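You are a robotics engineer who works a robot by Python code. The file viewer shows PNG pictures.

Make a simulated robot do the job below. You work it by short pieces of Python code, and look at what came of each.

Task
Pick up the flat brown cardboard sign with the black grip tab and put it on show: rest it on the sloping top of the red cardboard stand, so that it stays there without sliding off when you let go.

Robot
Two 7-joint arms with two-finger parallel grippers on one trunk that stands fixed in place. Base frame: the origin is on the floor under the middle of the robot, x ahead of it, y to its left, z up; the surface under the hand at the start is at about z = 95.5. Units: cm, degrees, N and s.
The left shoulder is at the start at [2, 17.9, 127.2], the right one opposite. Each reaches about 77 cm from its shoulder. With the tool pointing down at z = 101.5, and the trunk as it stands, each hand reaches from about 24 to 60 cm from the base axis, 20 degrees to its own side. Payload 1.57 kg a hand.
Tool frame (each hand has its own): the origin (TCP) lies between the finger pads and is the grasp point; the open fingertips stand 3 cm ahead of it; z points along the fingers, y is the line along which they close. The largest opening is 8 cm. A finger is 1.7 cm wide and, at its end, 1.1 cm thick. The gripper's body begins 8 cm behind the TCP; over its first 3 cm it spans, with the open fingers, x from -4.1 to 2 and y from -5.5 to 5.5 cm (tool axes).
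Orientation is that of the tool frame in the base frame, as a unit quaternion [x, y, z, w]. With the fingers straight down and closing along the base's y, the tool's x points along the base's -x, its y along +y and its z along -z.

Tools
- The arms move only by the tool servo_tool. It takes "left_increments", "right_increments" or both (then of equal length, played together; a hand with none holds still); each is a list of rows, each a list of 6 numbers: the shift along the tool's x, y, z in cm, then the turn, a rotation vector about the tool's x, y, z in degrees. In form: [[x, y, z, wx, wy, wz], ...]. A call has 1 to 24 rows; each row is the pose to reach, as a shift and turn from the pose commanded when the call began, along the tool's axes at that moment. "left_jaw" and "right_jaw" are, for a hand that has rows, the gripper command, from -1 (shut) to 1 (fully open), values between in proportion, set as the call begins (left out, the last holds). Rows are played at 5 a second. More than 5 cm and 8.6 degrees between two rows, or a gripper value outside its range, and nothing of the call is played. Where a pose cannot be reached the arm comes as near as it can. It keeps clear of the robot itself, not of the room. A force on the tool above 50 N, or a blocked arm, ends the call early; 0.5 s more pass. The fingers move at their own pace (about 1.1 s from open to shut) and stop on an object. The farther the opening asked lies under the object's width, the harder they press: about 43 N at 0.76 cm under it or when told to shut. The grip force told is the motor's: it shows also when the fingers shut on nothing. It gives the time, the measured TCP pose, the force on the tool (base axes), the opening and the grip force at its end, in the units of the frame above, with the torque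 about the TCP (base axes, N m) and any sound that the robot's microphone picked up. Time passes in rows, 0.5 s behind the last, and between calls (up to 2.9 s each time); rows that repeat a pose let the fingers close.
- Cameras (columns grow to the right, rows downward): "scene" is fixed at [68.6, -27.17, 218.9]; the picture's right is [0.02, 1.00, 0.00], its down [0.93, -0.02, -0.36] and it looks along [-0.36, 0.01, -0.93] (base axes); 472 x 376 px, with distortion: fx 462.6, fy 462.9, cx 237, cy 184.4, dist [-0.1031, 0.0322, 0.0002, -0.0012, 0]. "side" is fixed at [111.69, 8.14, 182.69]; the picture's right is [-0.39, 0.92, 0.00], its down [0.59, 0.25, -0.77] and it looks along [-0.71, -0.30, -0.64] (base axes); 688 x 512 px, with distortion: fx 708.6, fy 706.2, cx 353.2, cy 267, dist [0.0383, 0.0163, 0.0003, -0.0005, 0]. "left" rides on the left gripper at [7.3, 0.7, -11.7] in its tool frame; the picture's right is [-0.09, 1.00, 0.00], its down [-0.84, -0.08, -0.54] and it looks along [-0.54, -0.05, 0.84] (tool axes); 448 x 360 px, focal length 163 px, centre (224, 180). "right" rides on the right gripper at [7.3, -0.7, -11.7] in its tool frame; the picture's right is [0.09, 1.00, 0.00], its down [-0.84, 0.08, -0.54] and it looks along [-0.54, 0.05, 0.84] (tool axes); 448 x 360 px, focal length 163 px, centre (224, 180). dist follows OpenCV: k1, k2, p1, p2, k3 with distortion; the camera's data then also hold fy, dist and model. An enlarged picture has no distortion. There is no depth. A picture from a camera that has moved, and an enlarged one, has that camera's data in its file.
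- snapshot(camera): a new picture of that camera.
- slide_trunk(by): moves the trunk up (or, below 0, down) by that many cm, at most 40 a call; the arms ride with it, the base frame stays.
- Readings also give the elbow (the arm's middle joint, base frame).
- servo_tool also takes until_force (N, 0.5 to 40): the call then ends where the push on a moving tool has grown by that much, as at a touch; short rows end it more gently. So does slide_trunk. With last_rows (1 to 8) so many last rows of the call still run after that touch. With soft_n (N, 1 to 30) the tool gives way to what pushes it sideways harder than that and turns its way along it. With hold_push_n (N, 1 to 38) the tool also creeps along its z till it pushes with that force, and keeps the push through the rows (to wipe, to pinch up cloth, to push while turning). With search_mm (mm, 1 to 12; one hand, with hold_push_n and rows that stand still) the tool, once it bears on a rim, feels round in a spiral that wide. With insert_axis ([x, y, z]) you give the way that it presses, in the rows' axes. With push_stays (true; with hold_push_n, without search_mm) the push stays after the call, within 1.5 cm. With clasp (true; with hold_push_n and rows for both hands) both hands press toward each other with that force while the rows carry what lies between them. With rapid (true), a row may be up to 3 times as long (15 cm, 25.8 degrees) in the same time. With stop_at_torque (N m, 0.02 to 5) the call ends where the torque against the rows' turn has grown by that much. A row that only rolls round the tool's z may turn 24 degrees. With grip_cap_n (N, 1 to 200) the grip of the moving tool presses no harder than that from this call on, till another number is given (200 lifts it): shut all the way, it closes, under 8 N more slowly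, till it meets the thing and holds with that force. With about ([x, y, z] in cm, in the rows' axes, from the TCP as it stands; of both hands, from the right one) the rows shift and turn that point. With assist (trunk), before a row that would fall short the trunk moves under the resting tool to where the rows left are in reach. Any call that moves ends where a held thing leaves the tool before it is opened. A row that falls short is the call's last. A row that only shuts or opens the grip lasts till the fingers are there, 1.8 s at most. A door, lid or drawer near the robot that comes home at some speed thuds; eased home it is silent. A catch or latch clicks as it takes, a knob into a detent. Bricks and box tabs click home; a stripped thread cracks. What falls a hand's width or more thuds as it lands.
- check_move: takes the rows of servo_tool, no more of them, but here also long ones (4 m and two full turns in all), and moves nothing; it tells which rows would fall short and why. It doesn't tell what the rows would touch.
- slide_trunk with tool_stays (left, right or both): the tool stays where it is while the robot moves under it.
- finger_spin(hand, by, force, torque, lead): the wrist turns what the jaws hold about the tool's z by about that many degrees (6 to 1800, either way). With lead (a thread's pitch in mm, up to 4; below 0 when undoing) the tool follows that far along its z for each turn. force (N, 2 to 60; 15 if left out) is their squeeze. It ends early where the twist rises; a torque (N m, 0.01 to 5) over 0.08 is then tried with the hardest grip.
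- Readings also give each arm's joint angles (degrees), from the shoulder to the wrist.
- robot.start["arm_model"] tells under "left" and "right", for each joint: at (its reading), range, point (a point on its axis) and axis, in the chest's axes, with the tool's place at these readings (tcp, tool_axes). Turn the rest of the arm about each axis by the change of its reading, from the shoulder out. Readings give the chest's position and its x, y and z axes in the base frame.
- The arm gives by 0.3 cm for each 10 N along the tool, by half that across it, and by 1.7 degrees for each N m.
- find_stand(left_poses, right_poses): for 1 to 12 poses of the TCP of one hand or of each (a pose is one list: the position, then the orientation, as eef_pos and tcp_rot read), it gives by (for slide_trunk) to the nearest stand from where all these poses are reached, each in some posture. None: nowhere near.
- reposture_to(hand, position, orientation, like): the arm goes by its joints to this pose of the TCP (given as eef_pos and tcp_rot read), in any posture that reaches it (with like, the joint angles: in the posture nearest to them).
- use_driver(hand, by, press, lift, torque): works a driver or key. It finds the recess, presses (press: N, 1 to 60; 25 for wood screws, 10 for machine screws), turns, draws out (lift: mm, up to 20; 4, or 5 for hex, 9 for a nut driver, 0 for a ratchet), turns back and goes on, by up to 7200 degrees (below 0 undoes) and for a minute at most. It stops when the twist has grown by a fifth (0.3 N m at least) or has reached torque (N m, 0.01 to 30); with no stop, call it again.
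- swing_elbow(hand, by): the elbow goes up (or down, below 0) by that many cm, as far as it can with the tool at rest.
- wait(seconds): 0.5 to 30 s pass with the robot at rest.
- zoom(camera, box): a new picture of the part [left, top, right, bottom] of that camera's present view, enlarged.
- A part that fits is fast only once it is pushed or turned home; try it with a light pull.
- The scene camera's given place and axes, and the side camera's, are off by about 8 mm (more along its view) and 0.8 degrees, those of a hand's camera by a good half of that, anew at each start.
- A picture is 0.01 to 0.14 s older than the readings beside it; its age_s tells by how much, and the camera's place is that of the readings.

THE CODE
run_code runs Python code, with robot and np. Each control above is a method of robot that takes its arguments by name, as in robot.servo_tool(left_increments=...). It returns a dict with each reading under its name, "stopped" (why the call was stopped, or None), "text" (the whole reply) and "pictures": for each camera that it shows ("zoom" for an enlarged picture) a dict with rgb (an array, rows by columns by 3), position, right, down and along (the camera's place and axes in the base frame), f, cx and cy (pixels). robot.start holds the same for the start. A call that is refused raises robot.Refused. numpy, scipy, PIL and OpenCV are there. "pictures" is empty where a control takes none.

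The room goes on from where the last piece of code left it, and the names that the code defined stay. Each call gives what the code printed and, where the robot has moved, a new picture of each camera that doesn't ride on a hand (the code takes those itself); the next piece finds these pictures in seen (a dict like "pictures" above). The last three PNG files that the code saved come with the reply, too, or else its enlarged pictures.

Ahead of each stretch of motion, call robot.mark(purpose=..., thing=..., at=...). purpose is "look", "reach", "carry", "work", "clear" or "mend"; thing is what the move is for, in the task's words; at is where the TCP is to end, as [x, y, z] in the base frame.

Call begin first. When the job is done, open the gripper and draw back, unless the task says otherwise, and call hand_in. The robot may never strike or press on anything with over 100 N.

Request:
begin()

```text
The code runs in /workdir/runs/start0.
time: 0.0
left_eef_pos: [42.98, -1.4, 118.02]
left_tcp_rot: [0.0, 1.0, 0.0, 0.0]
left_contact_force: [0.2, 0.2, -0.7]
left_wrist_torque: [-0.02, -0.02, -0.01]
left_grip_width: 8.0
left_finger_force: 0.0
left_joint angles: [95.2, 11.7, -73.6, 79.0, -88.2, 108.1, -111.7]
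left_elbow: [30.89, 21.42, 130.63]
right_eef_pos: [39.26, -41.21, 123.84]
right_tcp_rot: [0.0, 1.0, 0.0, 0.0]
right_contact_force: [0.1, 0.9, 0.7]
right_wrist_torque: [0.0, -0.01, 0.01]
right_grip_width: 7.99
right_finger_force: 0.0
right_joint angles: [-26.7, 125.5, 27.0, 77.2, 121.5, -92.6, 4.4]
right_elbow: [12.15, -41.06, 142.22]
trunk travel left (down, up): [-32.5, 24.5]
chest position: [-0.04, 0.06, 127.11]
chest axes: [[1.0, 0.0002, 0.0], [-0.0002, 1.0, 0.0], [0.0, 0.0, 1.0]]
at 0 s; pictures: scene, side
```

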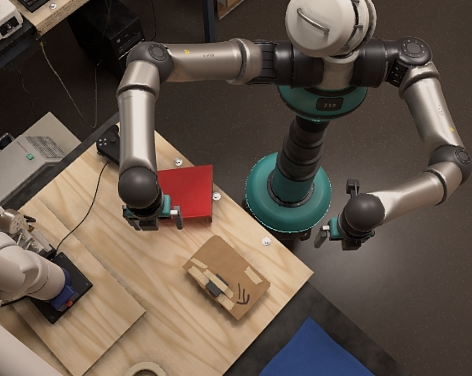

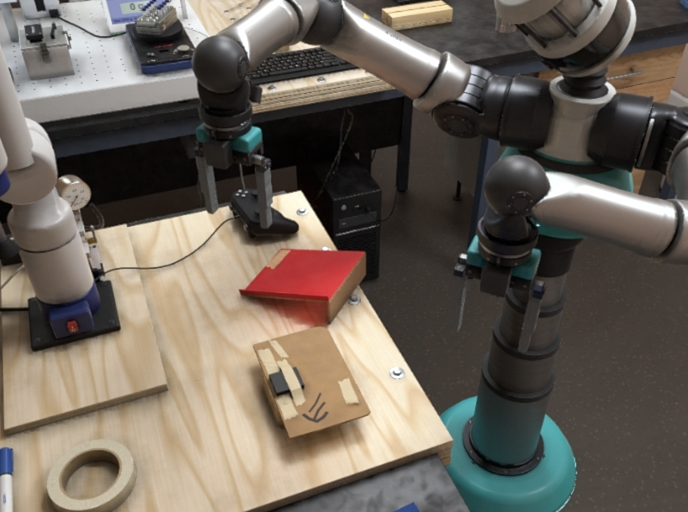

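```python
import numpy as np, cv2
from PIL import Image
print(robot.start.keys())
print({k:{kk:vv for kk,vv in v.items() if kk!='rgb'} for k,v in robot.start['pictures'].items()})
z1=robot.zoom(camera='side',box=[225,230,395,450])
z2=robot.zoom(camera='scene',box=[140,150,290,330])
for n,z in (('a',z1),('b',z2)):
    p=z['pictures']['zoom']; print({k:v for k,v in p.items() if k!='rgb'},p['rgb'].shape)
    Image.fromarray(p['rgb']).save(n+'.png')
```

```text
dict_keys(['stopped', 'text', 'time', 'left_eef_pos', 'left_tcp_rot', 'left_contact_force', 'left_wrist_torque', 'left_grip_width', 'left_finger_force', 'left_joint angles', 'left_elbow', 'right_eef_pos', 'right_tcp_rot', 'right_contact_force', 'right_wrist_torque', 'right_grip_width', 'right_finger_force', 'right_joint angles', 'right_elbow', 'trunk travel left (down, up)', 'chest position', 'chest axes', 'pictures', 'arm_model'])
{'scene': {'position': array([ 68.6 , -27.17, 218.9 ]), 'right': array([0.0221, 0.9998, 0.    ]), 'down': array([ 0.931 , -0.0206, -0.3645]), 'along': array([-0.3644,  0.0081, -0.9312]), 'f': 462.6, 'cx': 237.0, 'cy': 184.4, 'fy': 462.9, 'dist': array([-0.1031,  0.0322,  0.0002, -0.0012,  0.    ]), 'model': 'radial', 'age_s': 0.053}, 'right': {'position': array([ 31.91, -41.76, 135.6 ]), 'right': array([-9.410e-02,  9.956e-01,  2.000e-04]), 'down': array([0.8369, 0.079 , 0.5416]), 'along': array([ 0.5391,  0.0512, -0.8406]), 'f': 163.1, 'cx': 224.0, 'cy': 180.0, 'age_s': 0.032}, 'left': {'position': array([ 35.74,  -0.73, 129.82]), 'right': array([9.070e-02, 9.959e-01, 8.000e-04]), 'down': array([ 0.8367, -0.0767,  0.5422]), 'along': array([ 0.5401, -0.0485, -0.8402]), 'f': 163.1, 'cx': 224.0, 'cy': 180.0, 'age_s': 0.051}, 'side': {'position': array([111.69,   8.14, 182.69]), 'right': array([-0.3874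,  0.9219,  0.    ]), 'down': array([ 0.5898,  0.2478, -0.7686]), 'along': array([-0.7086, -0.2977, -0.6397]), 'f': 708.6, 'cx': 353.2, 'cy': 267.0, 'fy': 706.2, 'dist': array([ 0.0383,  0.0163,  0.0003, -0.0005,  0.    ]), 'model': 'radial', 'age_s': 0.03}}
{'position': array([111.69,   8.14, 182.69]), 'right': array([-0.3874,  0.9219,  0.    ]), 'down': array([ 0.5898,  0.2478, -0.7686]), 'along': array([-0.7086, -0.2977, -0.6397]), 'f': 1640.0, 'cx': 443.6, 'cy': 85.8, 'age_s': 0.03} (510, 688, 3)
{'position': array([ 68.6 , -27.17, 218.9 ]), 'right': array([0.0221, 0.9998, 0.    ]), 'down': array([ 0.931 , -0.0206, -0.3645]), 'along': array([-0.3644,  0.0081, -0.9312]), 'f': 956.4, 'cx': 282.0, 'cy': 71.3, 'age_s': 0.053} (376, 472, 3)
at 0 s; pictures: a.png, b.png
```

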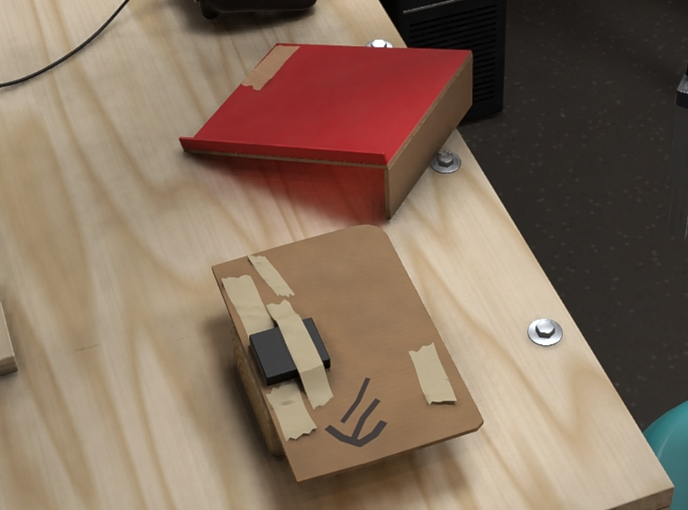

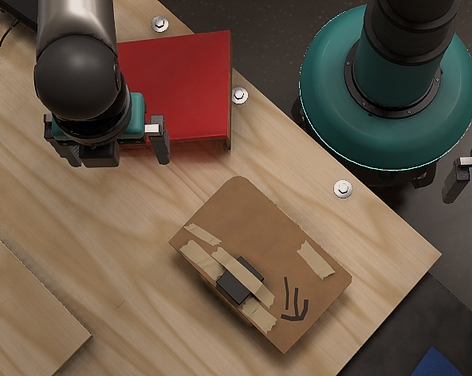

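```python
Z={}
def zz(name,cam,box):
    z=robot.zoom(camera=cam,box=box); p=z['pictures']['zoom']; Z[name]=p
    Image.fromarray(p['rgb']).save(name+'.png'); print(name,p['f'],p['cx'],p['cy'],p['rgb'].shape)
zz('side_sign','side',[240,320,380,445])
zz('side_stand','side',[232,232,375,335])
zz('scene_sign','scene',[172,228,282,328])
```

```text
side_sign 2887.6 519.6 -216.3 (510, 688, 3)
side_stand 3413.2 582.9 175.0 (510, 688, 3)
scene_sign 1714.5 273.2 -161.6 (376, 472, 3)
at 0 s; pictures: side_sign.png, side_stand.png, scene_sign.png
```

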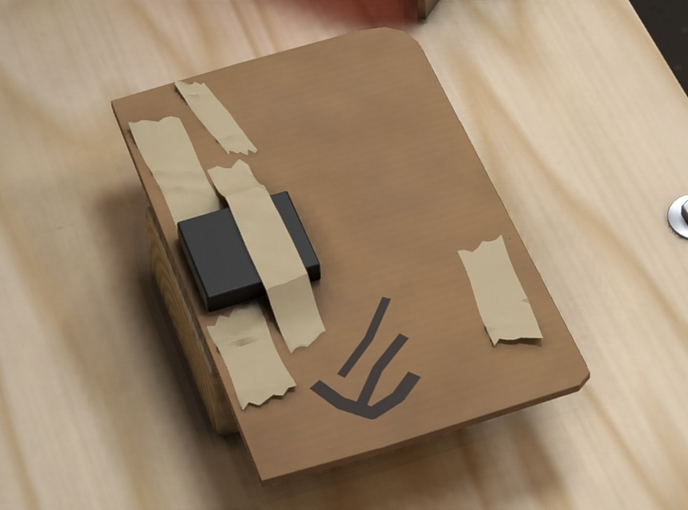

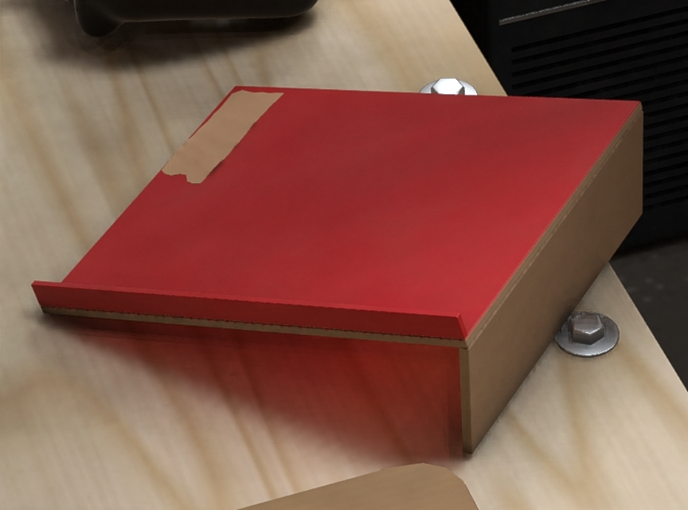

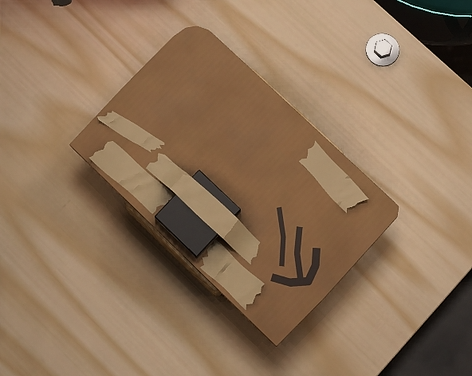

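```python
for c in ('left','right'):
    p=robot.snapshot(camera=c)['pictures'][c]; Z[c+'0']=p
    Image.fromarray(p['rgb']).resize((896,720),Image.LANCZOS).save(c+'0.png')
zz('scene_stand','scene',[140,150,240,235])
```

```text
scene_stand 2039.6 444.1 152.0 (376, 472, 3)
at 0 s; pictures: left0.png, right0.png, scene_stand.png
```

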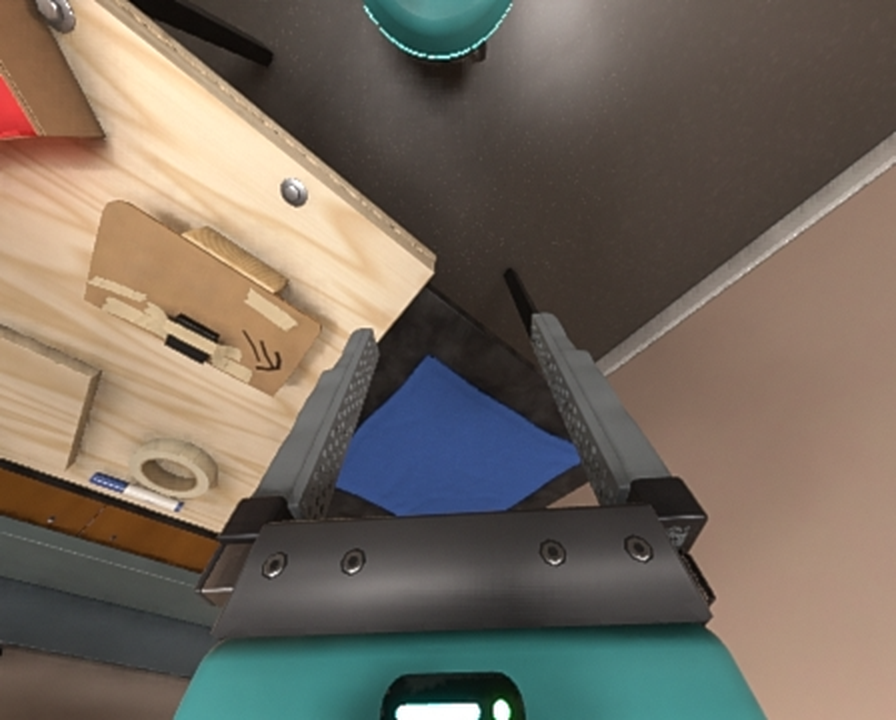

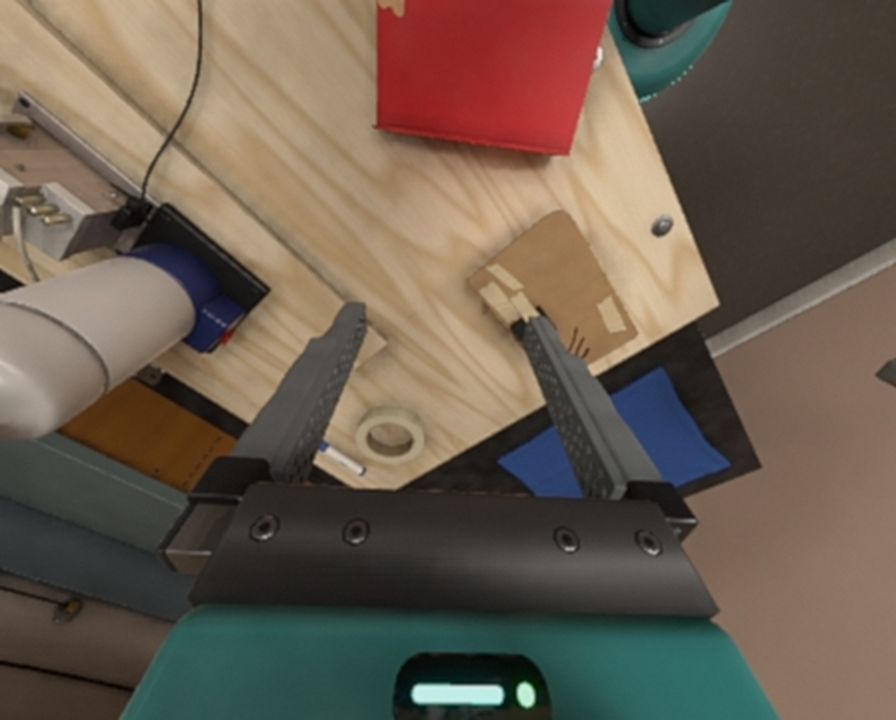

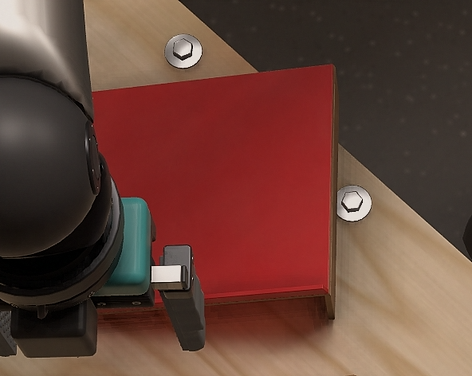

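```python
zz('left_sign','left',[30,85,175,210])
zz('right_sign','right',[222,92,332,192])
zz('right_stand','right',[175,0,320,95])
```

```text
left_sign 469.7 573.9 273.6 (360, 448, 3)
right_sign 587.1 33.2 316.8 (360, 448, 3)
right_stand 503.9 151.4 556.1 (360, 448, 3)
at 0 s; pictures: left_sign.png, right_sign.png, right_stand.png
```

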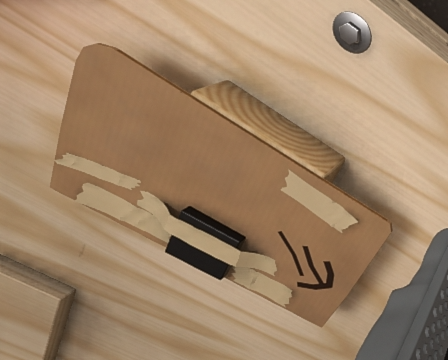

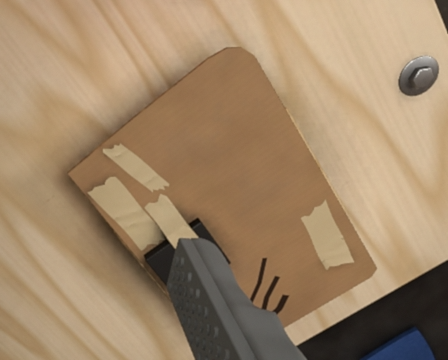

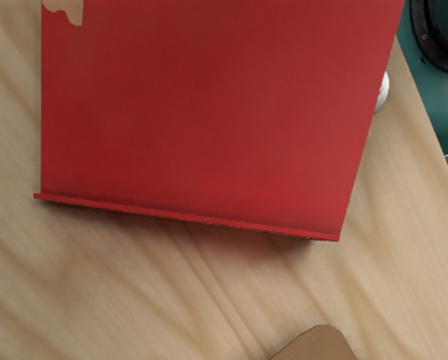

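```python
def ray(p,uv):
    u,v=uv
    fy=p.get('fy',p['f'])
    if 'dist' in p:
        K=np.array([[p['f'],0,p['cx']],[0,fy,p['cy']],[0,0,1]])
        x,y=cv2.undistortPoints(np.array([[[u,v]]],float),K,np.array(p['dist']))[0,0]
    else: x,y=(u-p['cx'])/p['f'],(v-p['cy'])/fy
    d=np.array(p['along'])+x*np.array(p['right'])+y*np.array(p['down'])
    return np.array(p['position'],float),d/np.linalg.norm(d)
def proj(p,P):
    d=np.array(P,float)-p['position']
    z=d@p['along']; x=d@p['right']/z; y=d@p['down']/z
    if 'dist' in p:
        k1,k2,p1,p2,k3=p['dist']; r2=x*x+y*y; s=1+k1*r2+k2*r2*r2+k3*r2**3
        x,y=x*s+2*p1*x*y+p2*(r2+2*x*x), y*s+p1*(r2+2*y*y)+2*p2*x*y
    return np.array([p['cx']+p['f']*x,p['cy']+p.get('fy',p['f'])*y])
def tri(obs):
    A=np.zeros((3,3));b=np.zeros(3);R=[]
    for n,uv in obs:
        o,d=ray(Z[n],uv);M=np.eye(3)-np.outer(d,d);A+=M;b+=M@o;R.append((o,M))
    P=np.linalg.solve(A,b)
    return P,[round(float(np.linalg.norm(M@(P-o))),2) for o,M in R]
def onz(n,uv,z):
    o,d=ray(Z[n],uv); return o+d*(z-o[2])/d[2]
np.set_printoptions(precision=2,suppress=True)
OBS={
'signA':[('side_sign',(112,101)),('scene_sign',(70,146)),('left_sign',(50,186)),('right_sign',(68,174))],
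'signB':[('side_sign',(262,479)),('scene_sign',(277,346)),('left_sign',(321,327))],
'signC1':[('side_sign',(590,374)),('scene_sign',(398,205)),('left_sign',(390,221)),('right_sign',(376,268))],
'signD':[('side_sign',(388,28)),('scene_sign',(186,27)),('left_sign',(84,47)),('right_sign',(226,47))],
'bolt1':[('scene_sign',(383,47)),('left_sign',(350,31)),('right_sign',(421,74))],
'tab_a':[('side_sign',(178,223)),('scene_sign',(154,216)),('left_sign',(165,252))],
'tab_b':[('side_sign',(208,297)),('scene_sign',(197,254)),('left_sign',(222,279))],
'tab_c':[('side_sign',(319,264)),('scene_sign',(240,208)),('left_sign',(243,243))],
'tab_d':[('side_sign',(287,192)),('scene_sign',(199,170)),('left_sign',(183,214))],
'st_hi_back':[('side_stand',(641,102)),('scene_stand',(333,65))],
'st_lip_hi':[('side_stand',(461,317)),('scene_stand',(326,290)),('right_stand',(339,240))],
'st_lip_lo':[('side_stand',(32,283)),('right_stand',(34,195))],
'st_foot':[('side_stand',(467,456)),('scene_stand',(332,319)),('left0x',(104/2,137/2))],
}
Z['left0x']=Z['left0']
for k,o in OBS.items(): print(k,*tri(o))
```

```text
signA [ 44.42 -38.96  99.02] [1.13, 1.93, 0.84, 0.63]
signB [ 58.39 -25.11  98.96] [1.01, 1.57, 1.04]
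signC1 [ 49.22 -16.24  98.89] [0.84, 1.84, 0.98, 0.4]
signD [ 36.17 -30.8   98.93] [1.24, 1.93, 0.89, 0.53]
bolt1 [ 37.17 -16.81  94.93] [1.55, 1.12, 0.8]
tab_a [ 49.71 -33.31  99.69] [1.3, 1.63, 1.07]
tab_b [ 52.41 -30.41  99.68] [1.12, 1.6, 1.15]
tab_c [ 49.43 -27.34  99.69] [1.16, 1.7, 1.23]
tab_d [ 46.75 -30.17  99.8 ] [1.29, 1.66, 1.11]
st_hi_back [ 14.45 -31.85  98.52] [1.53, 1.53]
st_lip_hi [ 31.22 -31.7  101.81] [1.27, 1.76, 0.58]
st_lip_lo [ 30.54 -48.98  96.7 ] [0.32, 0.32]
st_foot [ 31.1  -31.98  94.1 ] [1.53, 1.49, 0.91]
at 0 s; pictures: none, as the robot has not moved
```

```python
zz('side_rg','side',[175,115,295,240])
zz('side_lg','side',[440,235,560,360])
zz('left_stand','left',[0,0,90,80])
S=robot.start
from scipy.spatial.transform import Rotation as Rot
for h in ('left','right'):
    P=np.array(S[h+'_eef_pos']);R=Rot.from_quat(S[h+'_tcp_rot']).as_matrix()
    for s in (1,-1):
        T=P+R@np.array([0,s*4.55,3]); print(h,s,T,proj(Z['side_'+h[0]+'g'],T),proj(S['pictures']['scene'],T),proj(Z[h+'0'],T)*2)
```

```text
side_rg 2883.7 823.7 619.3 (510, 688, 3)
side_lg 2881.8 -251.7 130.5 (510, 688, 3)
left_stand 733.9 1008.0 810.0 (360, 448, 3)
left 1 [ 42.98   3.15 115.02] [427.2  446.53] [365.09 242.11] [539.03 314.28]
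left -1 [ 42.98  -5.95 115.02] [156.69 370.06] [326.35 243.2 ] [358.51 329.21]
right 1 [ 39.26 -36.66 120.84] [457.33 445.47] [191.05 223.5 ] [533.97 331.76]
right -1 [ 39.26 -45.76 120.84] [240.38 389.07] [149.96 224.29] [353.62 316.44]
at 0 s; pictures: side_rg.png, side_lg.png, left_stand.png
```

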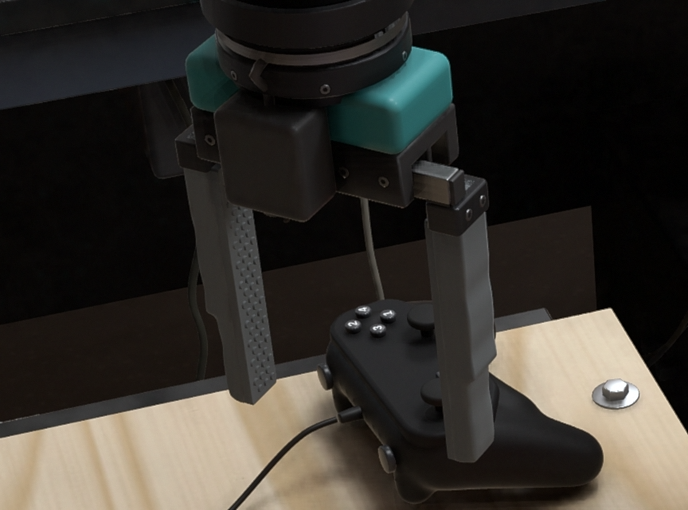

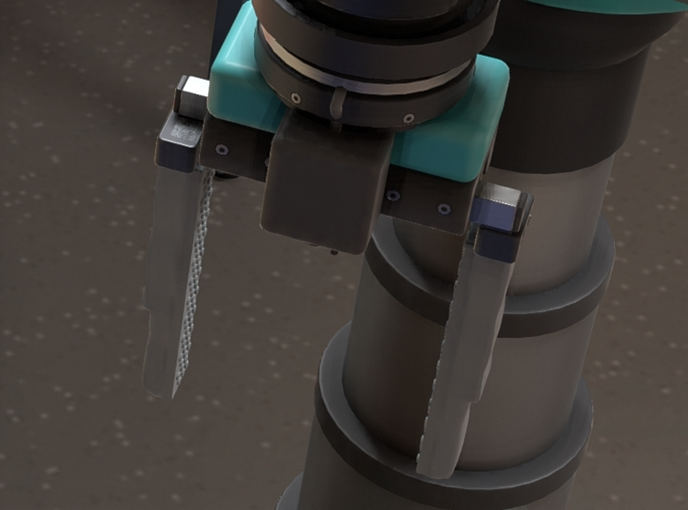

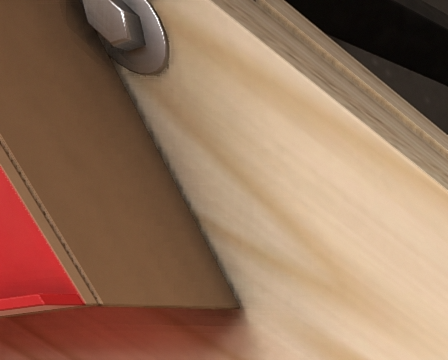

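```python
zz('scene_rg','scene',[115,180,205,250])
zz('scene_lg','scene',[305,195,395,265])
zz('left_f','left',[150,120,310,220])
```

```text
scene_rg 2401.5 638.1 28.0 (376, 472, 3)
scene_lg 2361.4 -348.0 -47.9 (376, 472, 3)
left_f 456.6 207.2 208.0 (360, 448, 3)
at 0 s; pictures: scene_rg.png, scene_lg.png, left_f.png
```

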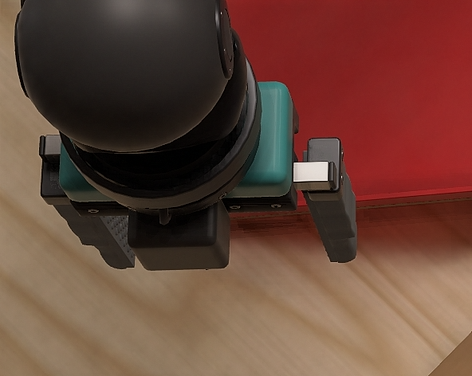

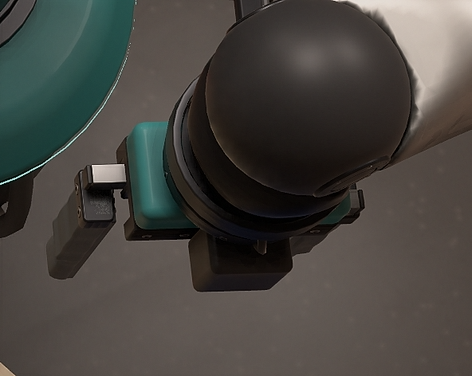

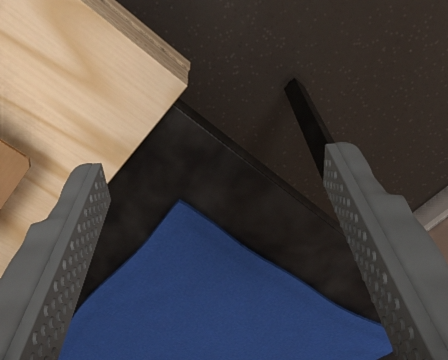

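```python
zz('right_f','right',[150,120,310,220])
zz('side_corner','side',[370,355,470,470])
zz('scene_corner','scene',[250,225,330,295])
```

```text
right_f 456.6 207.2 208.0 (360, 448, 3)
side_corner 3144.7 48.0 -391.4 (510, 688, 3)
scene_corner 2449.9 -47.5 -215.1 (376, 472, 3)
at 0 s; pictures: right_f.png, side_corner.png, scene_corner.png
```

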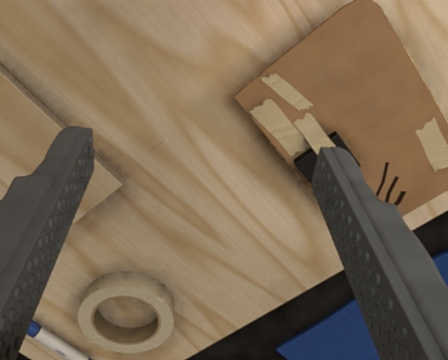

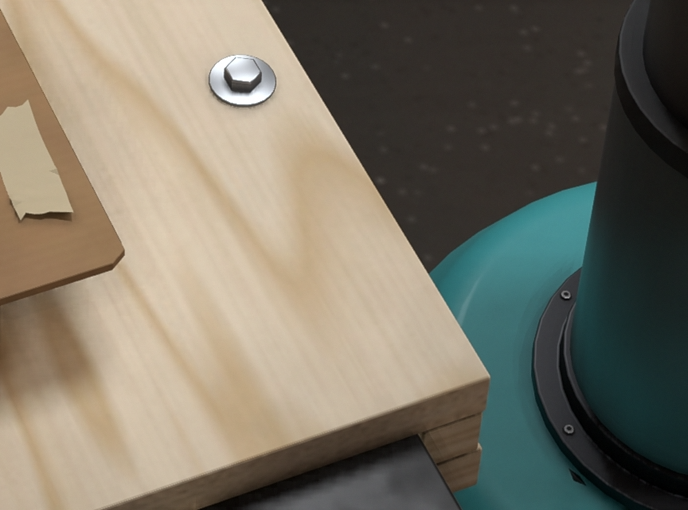

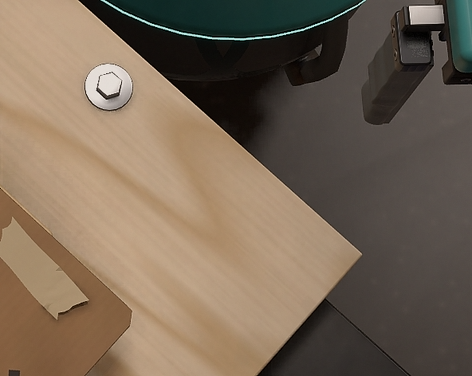

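```python
from scipy.optimize import least_squares
OBS['bolt1']=[('scene_corner',(108,87)),('side_corner',(243,80)),('left_sign',(352,32)),('right_sign',(419,76))]
OBS['tcorner']=[('scene_corner',(362,253)),('side_corner',(489,378)),('left_f',(186,84)),('right0',(719/2,303/2))]
OBS['bcorner']=[('right_f',(122,184)),('left_sign',(74,289))]
OBS['st_foot']=[('side_stand',(467,456)),('scene_stand',(332,319)),('left_stand',(241,308))]
OBS['bolt2']=[('side_stand',(587,335)),('scene_stand',(352,204))]
OBS['st_lip_hi']=[('side_stand',(461,317)),('scene_stand',(326,290)),('right_stand',(339,240)),('left_stand',(41,295))]
OBS['st_hi_front']=[('side_stand',(467,342)),('left_stand',(84,303))]
def tp(h,v):
    return np.array(S[h+'_eef_pos'])+Rot.from_quat(S[h+'_tcp_rot']).apply(v)
KN=[(tp('right',[-.75,4.5,3]),'scene_rg',(342,262)),(tp('right',[-.75,-4.5,3]),'scene_rg',(121,268)),(tp('left',[-.75,-4.5,3]),'scene_lg',(59,278)),
(tp('right',[-.75,4.5,3]),'side_rg',(463,461)),(tp('right',[-.75,-4.5,3]),'side_rg',(243,402)),(tp('left',[-.75,4.5,3]),'side_lg',(433,477)),(tp('left',[-.75,-4.5,3]),'side_lg',(158,396)),
(tp('left',[.75,-4,3]),'left_f',(101,164)),(tp('left',[.75,4,3]),'left_f',(326,144)),
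(tp('right',[.75,-4,3]),'right_f',(92,128)),(tp('right',[.75,4,3]),'right_f',(321,148))]
cams=['scene','side','left','right']
def camof(n):
    for c in cams:
        if n.startswith(c): return c
def adj(p,d):
    q=dict(p);R=Rot.from_rotvec(np.radians(d[3:]))
    q['position']=np.array(p['position'])+d[:3]
    for k in ('right','down','along'): q[k]=R.apply(p[k])
    return q
keys=list(OBS)
def res(x):
    D={c:x[6*i:6*i+6] for i,c in enumerate(cams)};r=[]
    for c in cams:
        s=0.6 if c in('scene','side') else 0.35
        r+=list(D[c]/s)
    def e(P,n,uv,s):
        p=adj(Z[n],D[camof(n)]);dist=(P-p['position'])@p['along']
        sig=max(s*p['f']/dist,1.0)
        return list((proj(p,P)-uv)/sig)
    for i,k in enumerate(keys):
        for n,uv in OBS[k]: r+=e(x[24+3*i:27+3*i],n,np.array(uv),0.08)
    for P,n,uv in KN: r+=e(P,n,np.array(uv),0.12)
    return np.array(r)
x0=np.r_[np.zeros(24),np.concatenate([tri(OBS[k])[0] for k in keys])]
sol=least_squares(res,x0,loss='soft_l1')
D={c:sol.x[6*i:6*i+6] for i,c in enumerate(cams)};print(D,sol.cost)
Z0=dict(Z)
ZA={n:adj(p,D[camof(n)]) for n,p in Z0.items()}
PT={k:sol.x[24+3*i:27+3*i] for i,k in enumerate(keys)}
for k in keys: print(k,PT[k],[ (proj(ZA[n],PT[k])-uv).round(1) for n,uv in OBS[k]])
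for P,n,uv in KN: print(n,proj(ZA[n],P)-uv)
```

```text
{'scene': array([-0.67,  1.35, -0.26,  0.44, -0.11, -0.61]), 'side': array([ 0.05, -0.03, -0.11,  0.23,  0.32,  0.55]), 'left': array([-0.91, -0.09,  0.15, -0.28, -0.19, -0.25]), 'right': array([ 0.  , -0.16,  0.28,  0.57,  0.39, -0.24])} 34.053540256007935
signA [ 44.01 -38.26  99.54] [array([-0. ,  0.1]), array([ 0.2, -1.9]), array([0.4, 0.6]), array([-0.6,  0.1])]
signB [ 57.93 -24.37  99.55] [array([0.2, 0.5]), array([-0.9, -0.9]), array([0.6, 0.6])]
signC1 [ 48.91 -15.69  99.35] [array([-0.1,  0.1]), array([-0.5,  0.2]), array([0.2, 0.3]), array([ 0.5, -0.5])]
signD [ 35.88 -30.07  99.5 ] [array([-2.5,  0.2]), array([0. , 0.3]), array([-0. , -1.8]), array([1. , 0.6])]
bolt1 [ 36.91 -15.81  95.49] [array([ 0.4, -0.6]), array([-0.2,  0.5]), array([-0.2, -0.5]), array([-0.2,  0.7])]
tab_a [ 49.3  -32.37 100.41] [array([-0.9, -0.3]), array([0.6, 0.2]), array([-0.1, -0.3])]
tab_b [ 51.98 -29.53 100.35] [array([2.3, 0.6]), array([-0. ,  1.1]), array([-1.1, -0.3])]
tab_c [ 49.03 -26.5  100.46] [array([0.9, 0.7]), array([0.6, 1.4]), array([-3.5, -0.6])]
tab_d [ 46.38 -29.22 100.58] [array([-0.4, -0.2]), array([1. , 1.5]), array([-0.7, -0.9])]
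st_hi_back [ 16.16 -30.19 101.18] [array([-0.1,  0. ]), array([ 0.1, -0. ])]
st_lip_hi [ 31.1  -30.86 102.16] [array([-0.4, -0.8]), array([-1.7, -2.2]), array([ 1. , -0.6]), array([2. , 4.6])]
st_lip_lo [ 30.41 -49.15  96.68] [array([2. , 0.1]), array([-1. ,  0.4])]
st_foot [ 31.14 -30.69  95.4 ] [array([0.6, 0.5]), array([0.1, 1.8]), array([-1., -1.])]
tcorner [45.82 -3.58 95.21] [array([-1.9, -0.1]), array([ 0.4, -0.2]), array([ 0.8, -0. ]), array([-0. ,  0.9])]
bcorner [ 54.77 -48.01  95.57] [array([ 0.1, -4.2]), array([0.1, 1.8])]
bolt2 [ 23.39 -29.3   95.43] [array([-0.4,  0.1]), array([ 0.2, -0.1])]
st_hi_front [ 31.18 -30.62 101.18] [array([-0.7, -2. ]), array([ 1.3, -0.2])]
scene_rg [-2.48 -1.28]
scene_rg [ 3.85 -0.94]
scene_lg [ 1.97 -1.65]
side_rg [-3.34 -0.91]
side_rg [ 2.11 -0.38]
side_lg [-3.05 -0.5 ]
side_lg [3.21 0.99]
left_f [ 2.96 -0.14]
left_f [-2.52  1.34]
right_f [0.42 1.57]
right_f [-4.67 -0.73]
at 0 s; pictures: none, as the robot has not moved
```

```python
Z.update(ZA)
def onplane(n,uv,P0,N):
    o,d=ray(Z[n],uv); return o+d*((P0-o)@N)/(d@N)
u=PT['signB']-PT['signA'];u[2]=0;L=np.linalg.norm(u);u/=L;nn=np.array([-u[1],u[0],0])
tabc=np.mean([PT['tab_'+k] for k in 'abcd'],0)
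print('L',L,'u',u,np.degrees(np.arctan2(u[1],u[0])),'tab',tabc)
def loc(P): return np.array([(P-tabc)@u,(P-tabc)@nn,P[2]])
for k in ('signA','signB','signC1','signD','tab_a','tab_b','tab_c','tab_d'): print(k,loc(PT[k]))
for uv in [(112,101),(368,29),(388,28),(405,32),(417,42),(590,374),(579,386),(262,479)]: print('sign',uv,loc(onz('side_sign',uv,99.5)))
for uv in [(70,146),(174,35),(186,27),(208,30),(398,205),(397,217),(277,346)]: print('sign sc',uv,loc(onz('scene_sign',uv,99.5)))
for uv in [(226,80),(345,155)]: print('block',loc(onz('left_sign',uv,95.45)))
print('block',loc(onz('side_sign',(217,433),95.45)),loc(onz('side_sign',(150,262),95.45)))
# stand
a=PT['st_lip_hi']-PT['st_lip_lo'];a/=np.linalg.norm(a);print('slope',np.degrees(np.arcsin(a[2])),np.degrees(np.arctan2(-a[0],a[1])))
b=PT['st_hi_front']-PT['st_hi_back'];b/=np.linalg.norm(b)
N=np.cross(b,a);N/=np.linalg.norm(N);print(N)
for n,uv in [('side_stand',(235,87)),('side_stand',(42,307)),('side_stand',(62,284)),('side_stand',(467,342)),('side_stand',(641,102)),('right_stand',(41,193)),('right_stand',(42,0)),('right_stand',(404,0)),('scene_stand',(94,92))]:
    print(n,uv,onplane(n,uv,PT['st_hi_front'],N))
```

```text
L 19.665431222743003 u [0.71 0.71 0.  ] 44.92956077385841 tab [ 49.17 -29.41 100.45]
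signA [-9.91 -2.62 99.54]
signB [ 9.76 -2.62 99.55]
signC1 [ 9.5   9.9  99.35]
signD [-9.89  8.92 99.5 ]
tab_a [ -2.01  -2.18 100.41]
tab_b [  1.9   -2.07 100.35]
tab_c [  1.95   2.16 100.46]
tab_d [ -1.84   2.1  100.58]
sign (112, 101) [-9.94 -2.6  99.5 ]
sign (368, 29) [-10.11   8.24  99.5 ]
sign (388, 28) [-9.86  9.03 99.5 ]
sign (405, 32) [-9.39  9.59 99.5 ]
sign (417, 42) [-8.67  9.85 99.5 ]
sign (590, 374) [ 9.61  9.86 99.5 ]
sign (579, 386) [ 9.97  9.28 99.5 ]
sign (262, 479) [ 9.7  -2.61 99.5 ]
sign sc (70, 146) [-9.82 -2.71 99.5 ]
sign sc (174, 35) [-10.11   7.93  99.5 ]
sign sc (186, 27) [-9.9   8.94 99.5 ]
sign sc (208, 30) [-8.6   9.86 99.5 ]
sign sc (398, 205) [ 9.53  9.91 99.5 ]
sign sc (397, 217) [10.02  9.25 99.5 ]
sign sc (277, 346) [ 9.85 -2.62 99.5 ]
block [-4.5   9.89 95.45]
block [ 4.17 10.16 95.45]
block [ 4.13 -2.8  95.45] [-4.81 -2.82 95.45]
slope 16.682002549523276 -2.1595677548006424
[-0.01 -0.29  0.96]
side_stand (235, 87) [ 15.54 -48.45  95.7 ]
side_stand (42, 307) [ 30.58 -48.8   95.73]
side_stand (62, 284) [ 29.12 -48.77  95.73]
side_stand (467, 342) [ 31.28 -30.54 101.21]
side_stand (641, 102) [ 16.15 -30.18 101.18]
right_stand (41, 193) [ 30.19 -48.81  95.73]
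right_stand (42, 0) [ 21.45 -48.52  95.74]
right_stand (404, 0) [ 21.25 -30.3  101.19]
scene_stand (94, 92) [ 15.55 -45.89  96.47]
at 0 s; pictures: none, as the robot has not moved
```

```python
from scipy.spatial.transform import Slerp
R0=Rot.from_quat([0,1,0,0])
Rg=Rot.from_euler('z',-45.07,degrees=True)*R0
Pg=np.array([tabc[0],tabc[1],102.62])
# stand frame
yaw=np.radians(-1.8); sl=np.radians(16.7)
sb=np.array([np.cos(yaw),np.sin(yaw),0]); sa=np.array([-np.sin(yaw)*np.cos(sl),np.cos(yaw)*np.cos(sl),np.sin(sl)]); sN=np.cross(sb,sa)
sC=np.mean([[16.15,-30.18,101.19],[31.2,-30.6,101.2],[30.5,-48.8,95.73],[15.54,-48.45,95.7]],0)
Rp=Rot.from_matrix(np.c_[-sb,sa,-sN])
Pp=sC+sa*1.5+sb*(3.65-0.15)+sN*(0.3+3.12)
print(sC,Pp,Rp.as_quat())
cmd={'P':np.array(S['right_eef_pos'],float),'R':Rot.from_quat(S['right_tcp_rot'])}
def rows_of(poses):
    return [list(map(float,np.r_[cmd['R'].inv().apply(P-cmd['P']),(cmd['R'].inv()*R).as_rotvec(degrees=True)])) for P,R in poses]
up=np.array([0,0,1.])
r=robot.check_move(right_increments=rows_of([(Pg+up*5,Rg),(Pg,Rg),(Pg+up*6,Rg),(Pp+sN*6,Rp),(Pp,Rp),(Pp+sN*12,Rp)]))
print(r['text'])
print(S['arm_model']['right'])
```

```text
[ 23.35 -39.51  98.45] [ 26.86 -39.16 102.16] [0.02 0.99 0.15 0.  ]
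every row is in reach
{'at': [-26.74, 125.55, 27.04, 77.22, 121.51, -92.64, 4.45], 'range': [[-66.0, 170.0], [-23.0, 147.0], [-147.0, 147.0], [2.0, 144.0], [-164.0, 164.0], [-115.0, 115.0], [-172.0, 172.0]], 'point': [[2.0, -11.32, 0.0], [2.0, -17.92, 0.0], [4.29, -25.03, 4.54], [12.34, -40.87, 14.92], [21.03, -42.61, 16.8], [39.23, -41.19, 17.64], [39.23, -41.19, 12.14]], 'axis': [[0.0, -1.0, 0.0], [-0.8931, 0.0, 0.4499], [0.2616, -0.8136, 0.5192], [-0.0799, 0.5179, 0.8517], [0.9959, 0.0778, 0.0462], [0.0779, -0.997, -0.0002], [0.0001, 0.0002, -1.0]], 'slides': [False, False, False, False, False, False, False], 'tcp': [39.23, -41.18, -3.36], 'tool_axes': [[-1.0, -0.0003, -0.0001], [-0.0003, 1.0, 0.0002], [0.0001, 0.0002, -1.0]]}
at 0 s; pictures: scene, side
```

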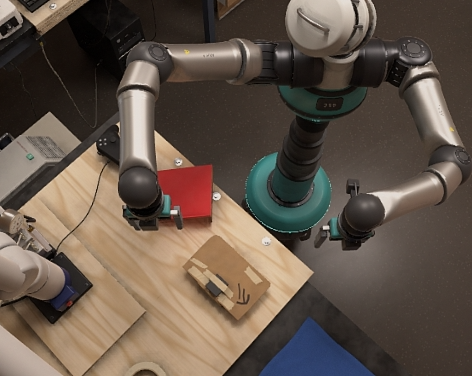

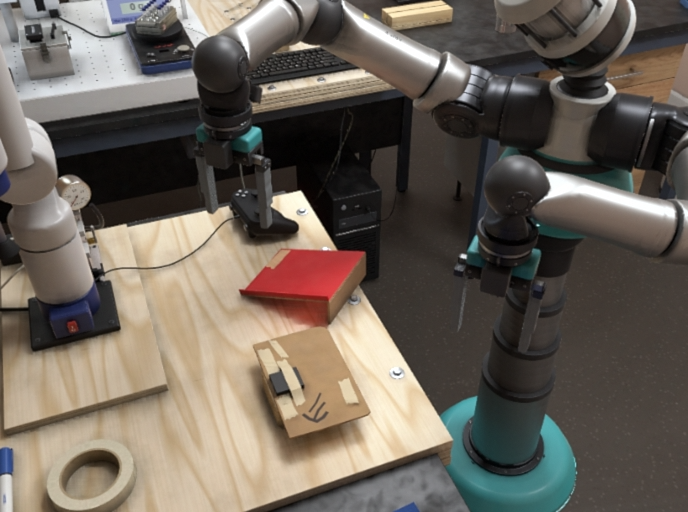

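```python
def show(r):
    print({k:r[k] for k in ('stopped','time','right_eef_pos','right_tcp_rot','right_contact_force','right_wrist_torque','right_grip_width','right_finger_force','right_joint angles','right_elbow') if k in r})
    t=r['text']
    for l in t.splitlines():
        if any(w in l.lower() for w in ('sound','stop','short','heard')): print(l)
def go(poses,**kw):
    r=robot.servo_tool(right_increments=rows_of(poses),**kw)
    if r['stopped'] is None: cmd['P'],cmd['R']=np.array(poses[-1][0]),poses[-1][1]
    else: cmd['P'],cmd['R']=np.array(r['right_eef_pos']),Rot.from_quat(r['right_tcp_rot'])
    show(r); return r
def ss(t): return t*t*(3-2*t)
def bez(pts,t):
    pts=[np.array(p,float) for p in pts]
    while len(pts)>1: pts=[(1-t)*a+t*b for a,b in zip(pts,pts[1:])]
    return pts[0]
def slerp(Ra,Rb,t): return Slerp([0,1],Rot.concatenate([Ra,Rb]))(float(np.clip(t,0,1)))
Ppre=Pg+up*3.5
n=11
poses=[(bez([cmd['P'],Ppre+up*8,Ppre],ss(i/n)),slerp(cmd['R'],Rg,ss(i/n))) for i in range(1,n+1)]
robot.mark(purpose='reach',thing='black grip tab of the cardboard sign',at=list(map(float,Pg)))
r=go(poses,right_jaw=0.5)
Dr_tool=np.r_[R0.inv().apply(D['right'][:3]),R0.inv().apply(D['right'][3:])]
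def grab(name,cam,box=None,r=None):
    p=(robot.zoom(camera=cam,box=box)['pictures']['zoom'] if box else robot.snapshot(camera=cam)['pictures'][cam])
    Z0[name]=p
    if cam=='right':
        Rt=cmd['R']; d=np.r_[Rt.apply(Dr_tool[:3]),Rt.apply(Dr_tool[3:])]
    else: d=D[cam]
    Z[name]=adj(p,d); return Z[name]
def draw(name,pts=[],scale=2):
    p=Z[name];im=cv2.resize(p['rgb'],None,fx=scale,fy=scale,interpolation=cv2.INTER_CUBIC)
    for P in pts:
        uv=(proj(p,P)+0.5)*scale-0.5; cv2.circle(im,tuple(int(round(x)) for x in uv),3,(0,255,0),1)
    Image.fromarray(im).save(name+'.png')
pts=[PT[k] for k in PT if k.startswith(('tab','sign','st_'))]
grab('right1','right');draw('right1',pts)
grab('right1z','right',[150,100,300,220]);draw('right1z',pts)
grab('side1','side',[230,290,390,445]);draw('side1',pts,1)
```

```text
{'stopped': None, 'time': 2.7, 'right_eef_pos': [49.18, -29.35, 106.07], 'right_tcp_rot': [0.382, 0.924, -0.003, 0.0], 'right_contact_force': [0.2, 1.0, 0.4], 'right_wrist_torque': [-0.02, -0.02, 0.01], 'right_grip_width': 6.0, 'right_finger_force': 0.0, 'right_joint angles': [-60.0, 144.6, 31.1, 72.8, 128.8, -63.6, 60.1], 'right_elbow': [24.69, -33.54, 137.21]}
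at 3 s; pictures: scene, side, right1.png, right1z.png, side1.png
```

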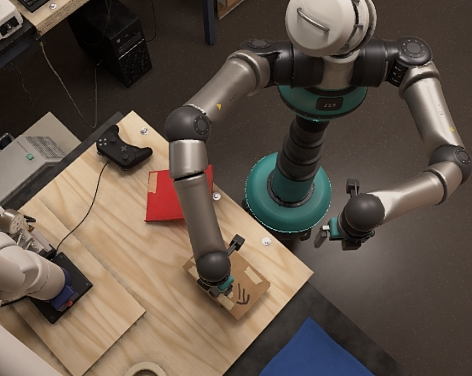

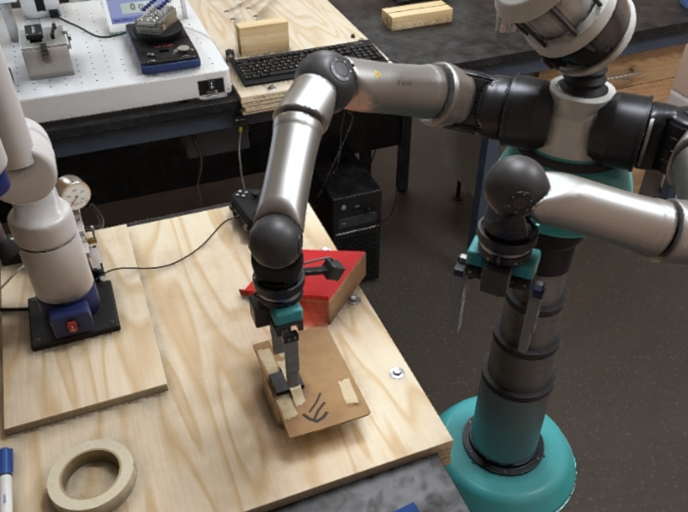

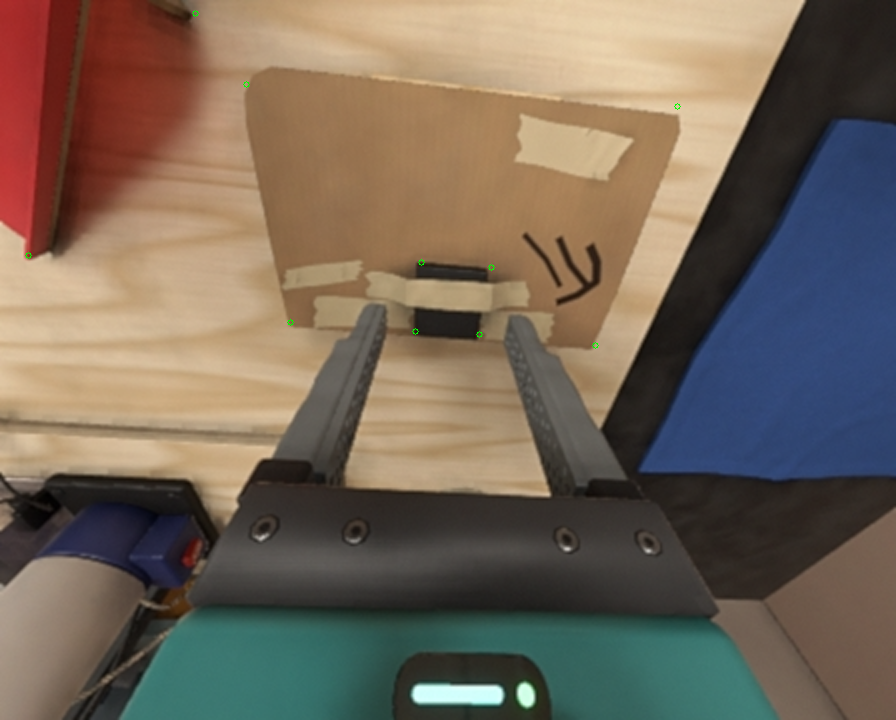

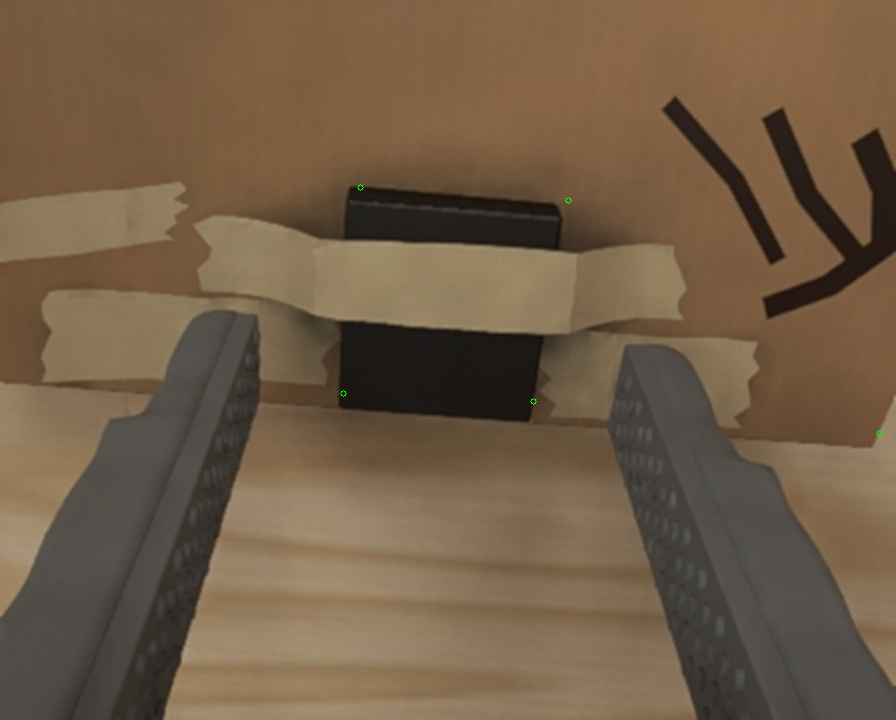

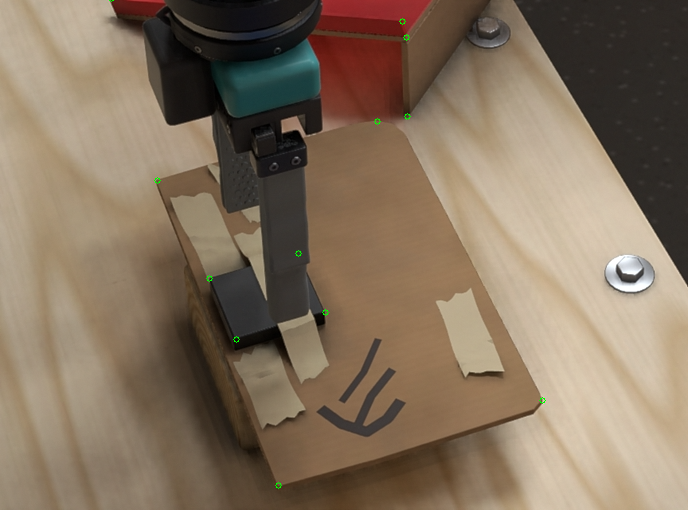

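```python
def h2(uv): return ((uv[0]+.5)/2-.5,(uv[1]+.5)/2-.5)
new={'tab_d':('right1z',h2((348,203))),'tab_c':('right1z',h2((560,215))),'tab_a':('right1z',h2((339,407))),'tab_b':('right1z',h2((531,421))),
'signB':('right1z',h2((873,446))),'signA':('right1',h2((289,326))),'signC1':('right1',h2((676,114))),'st_lip_lo':('right1',h2((27,257))),'st_foot':('right1',h2((192,20)))}
for k,o in new.items():
    if o[0] not in [q[0] for q in OBS[k]]: OBS[k].append(o)
KN2=KN+[(np.array(r['right_eef_pos'])+Rot.from_quat(r['right_tcp_rot']).apply([.75,s*3,3]),'right1z',h2(uv)) for s,uv in((-1,(257,315)),(1,(627,346)))]
RT={n:Rot.from_quat(r['right_tcp_rot']) for n in ('right1','right1z')}
def camd(n,D):
    c=camof(n);d=D[c]
    if c=='right' and n in RT:
        Q=RT[n]*R0.inv(); d=np.r_[Q.apply(d[:3]),Q.apply(d[3:])]
    return d
def res(x):
    D={c:x[6*i:6*i+6] for i,c in enumerate(cams)};r=[]
    for c in cams: r+=list(D[c]/(0.6 if c in('scene','side') else 0.35))
    C={n:adj(Z0[n],camd(n,D)) for n in Z0}
    def e(P,n,uv,s):
        p=C[n];dist=(P-p['position'])@p['along']
        return list((proj(p,P)-uv)/max(s*p['f']/dist,1.0))
    for i,k in enumerate(keys):
        for n,uv in OBS[k]: r+=e(x[24+3*i:27+3*i],n,np.array(uv),0.08)
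    for P,n,uv in KN2: r+=e(P,n,np.array(uv),0.12)
    return np.array(r)
sol=least_squares(res,sol.x,loss='soft_l1')
D={c:sol.x[6*i:6*i+6] for i,c in enumerate(cams)};print(D,sol.cost)
Dr_tool=np.r_[R0.inv().apply(D['right'][:3]),R0.inv().apply(D['right'][3:])]
Z.update({n:adj(p,camd(n,D)) for n,p in Z0.items()})
PT={k:sol.x[24+3*i:27+3*i] for i,k in enumerate(keys)}
for k in keys: print(k,PT[k],[ (proj(Z[n],PT[k])-uv).round(1) for n,uv in OBS[k]])
for P,n,uv in KN2: print(n,proj(Z[n],P)-uv)
print(np.mean([PT['tab_'+k] for k in 'abcd'],0))
```

```text
{'scene': array([-0.66,  1.63, -0.22,  0.26, -0.12, -0.68]), 'side': array([ 0.03, -0.05, -0.14,  0.09,  0.28,  0.46]), 'left': array([-0.96, -0.08,  0.15, -0.44, -0.38, -0.27]), 'right': array([-0.32, -0.01,  0.18,  0.39, -0.1 , -0.4 ])} 42.56574208101121
signA [ 44.03 -38.32  99.65] [array([ 0.1, -0.2]), array([ 0.3, -2.1]), array([0.5, 0.2]), array([-1.5,  0.9]), array([-0.1, -0.2])]
signB [ 57.99 -24.47  99.66] [array([-0.3,  0.4]), array([-1.1, -0.8]), array([0.4, 0.4]), array([ 0.5, -0.3])]
signC1 [ 48.98 -15.78  99.41] [array([-0.1,  0.2]), array([-0.6,  0.3]), array([0.1, 0.4]), array([0.2, 0.1]), array([-0.4, -1.1])]
signD [ 35.9  -30.13  99.58] [array([-2.2,  0. ]), array([0.2, 0.1]), array([ 0.1, -2.1]), array([0.5, 0.9])]
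bolt1 [ 36.98 -15.9   95.52] [array([ 0.2, -0.4]), array([-0.4,  0.8]), array([-0.3, -0.4]), array([0.1, 0.5])]
tab_a [ 49.34 -32.44 100.54] [array([-1. , -0.5]), array([0.7, 0.2]), array([ 0. , -0.2]), array([-0.3, -0.1])]
tab_b [ 52.07 -29.6  100.52] [array([1.6, 0.5]), array([0.1, 1.7]), array([-1. ,  0.5]), array([-0.8, -2. ])]
tab_c [ 49.07 -26.59 100.55] [array([0.7, 0.6]), array([0.5, 1.3]), array([-3.5, -0.8]), array([0.5, 0.1])]
tab_d [ 46.4  -29.33 100.65] [array([-0.9, -0.5]), array([0.6, 1.2]), array([-0.8, -1.4]), array([ 1.4, -0.4])]
st_hi_back [ 16.19 -30.22 101.22] [array([-0.2,  0. ]), array([ 0.1, -0.1])]
st_lip_hi [ 31.11 -30.91 102.23] [array([-0., -1.]), array([-1.6, -2.6]), array([ 0.6, -0.4]), array([2.1, 4. ])]
st_lip_lo [ 30.41 -49.09  96.84] [array([ 4.6, -0.2]), array([-1.2,  0.2]), array([0.2, 0.3])]
st_foot [ 31.2  -30.77  95.47] [array([0. , 0.6]), array([-0.,  2.]), array([-1.3, -0.9]), array([ 0.3, -0.4])]
tcorner [45.89 -3.69 95.23] [array([-1.9, -0.1]), array([ 0.6, -0. ]), array([ 0.6, -0. ]), array([0.1, 0.8])]
bcorner [ 54.78 -48.03  95.81] [array([ 0.1, -3.6]), array([0.1, 1.7])]
bolt2 [ 23.43 -29.36  95.48] [array([-0.4,  0.1]), array([ 0.2, -0.1])]
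st_hi_front [ 31.21 -30.68 101.26] [array([-0.7, -2.1]), array([ 1.3, -0.2])]
scene_rg [-2.18 -1.3 ]
scene_rg [ 4.43 -0.54]
scene_lg [ 2.57 -3.07]
side_rg [-2.76  0.77]
side_rg [2.47 1.92]
side_lg [-0.46 -1.68]
side_lg [5.39 0.55]
left_f [ 3.92 -0.61]
left_f [-1.85  1.08]
right_f [-1.92  7.03]
right_f [-7.65  4.25]
right1z [7.67 0.64]
right1z [ 1.5  -1.72]
[ 49.22 -29.49 100.57]
at 3 s; pictures: none, as the robot has not moved
```

```python
Pg=np.array([49.22,-29.49,102.72])
P0=cmd['P'].copy()
robot.mark(purpose='reach',thing='black grip tab of the cardboard sign',at=list(map(float,Pg)))
r=go([(P0+(Pg-P0)*t,Rg) for t in (0.15,0.3,0.45,0.6,0.74,0.86,0.95,1.0)],until_force=5)
if r['stopped'] is None:
    r=go([(Pg,Rg)],right_jaw=-1,grip_cap_n=28)
grab('right2z','right',[150,100,300,220]);draw('right2z')
grab('side2','side',[245,335,345,430]);draw('side2',[],1)
```

```text
{'stopped': None, 'time': 4.6, 'right_eef_pos': [49.22, -29.63, 102.68], 'right_tcp_rot': [0.381, 0.924, -0.002, 0.001], 'right_contact_force': [-0.4, -0.7, -0.2], 'right_wrist_torque': [-0.01, 0.01, -0.02], 'right_grip_width': 6.0, 'right_finger_force': 0.1, 'right_joint angles': [-64.6, 144.9, 31.2, 71.5, 128.1, -60.0, 59.8], 'right_elbow': [25.5, -33.6, 135.67]}
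{'stopped': None, 'time': 5.8, 'right_eef_pos': [49.18, -29.64, 102.69], 'right_tcp_rot': [0.381, 0.925, 0.0, 0.001], 'right_contact_force': [-0.6, 0.3, 0.5], 'right_wrist_torque': [0.01, 0.0, -0.01], 'right_grip_width': 3.92, 'right_finger_force': 25.0, 'right_joint angles': [-64.6, 144.7, 31.3, 71.7, 128.1, -60.0, 59.7], 'right_elbow': [25.5, -33.6, 135.67]}
at 6 s; pictures: scene, side, right2z.png, side2.png
```

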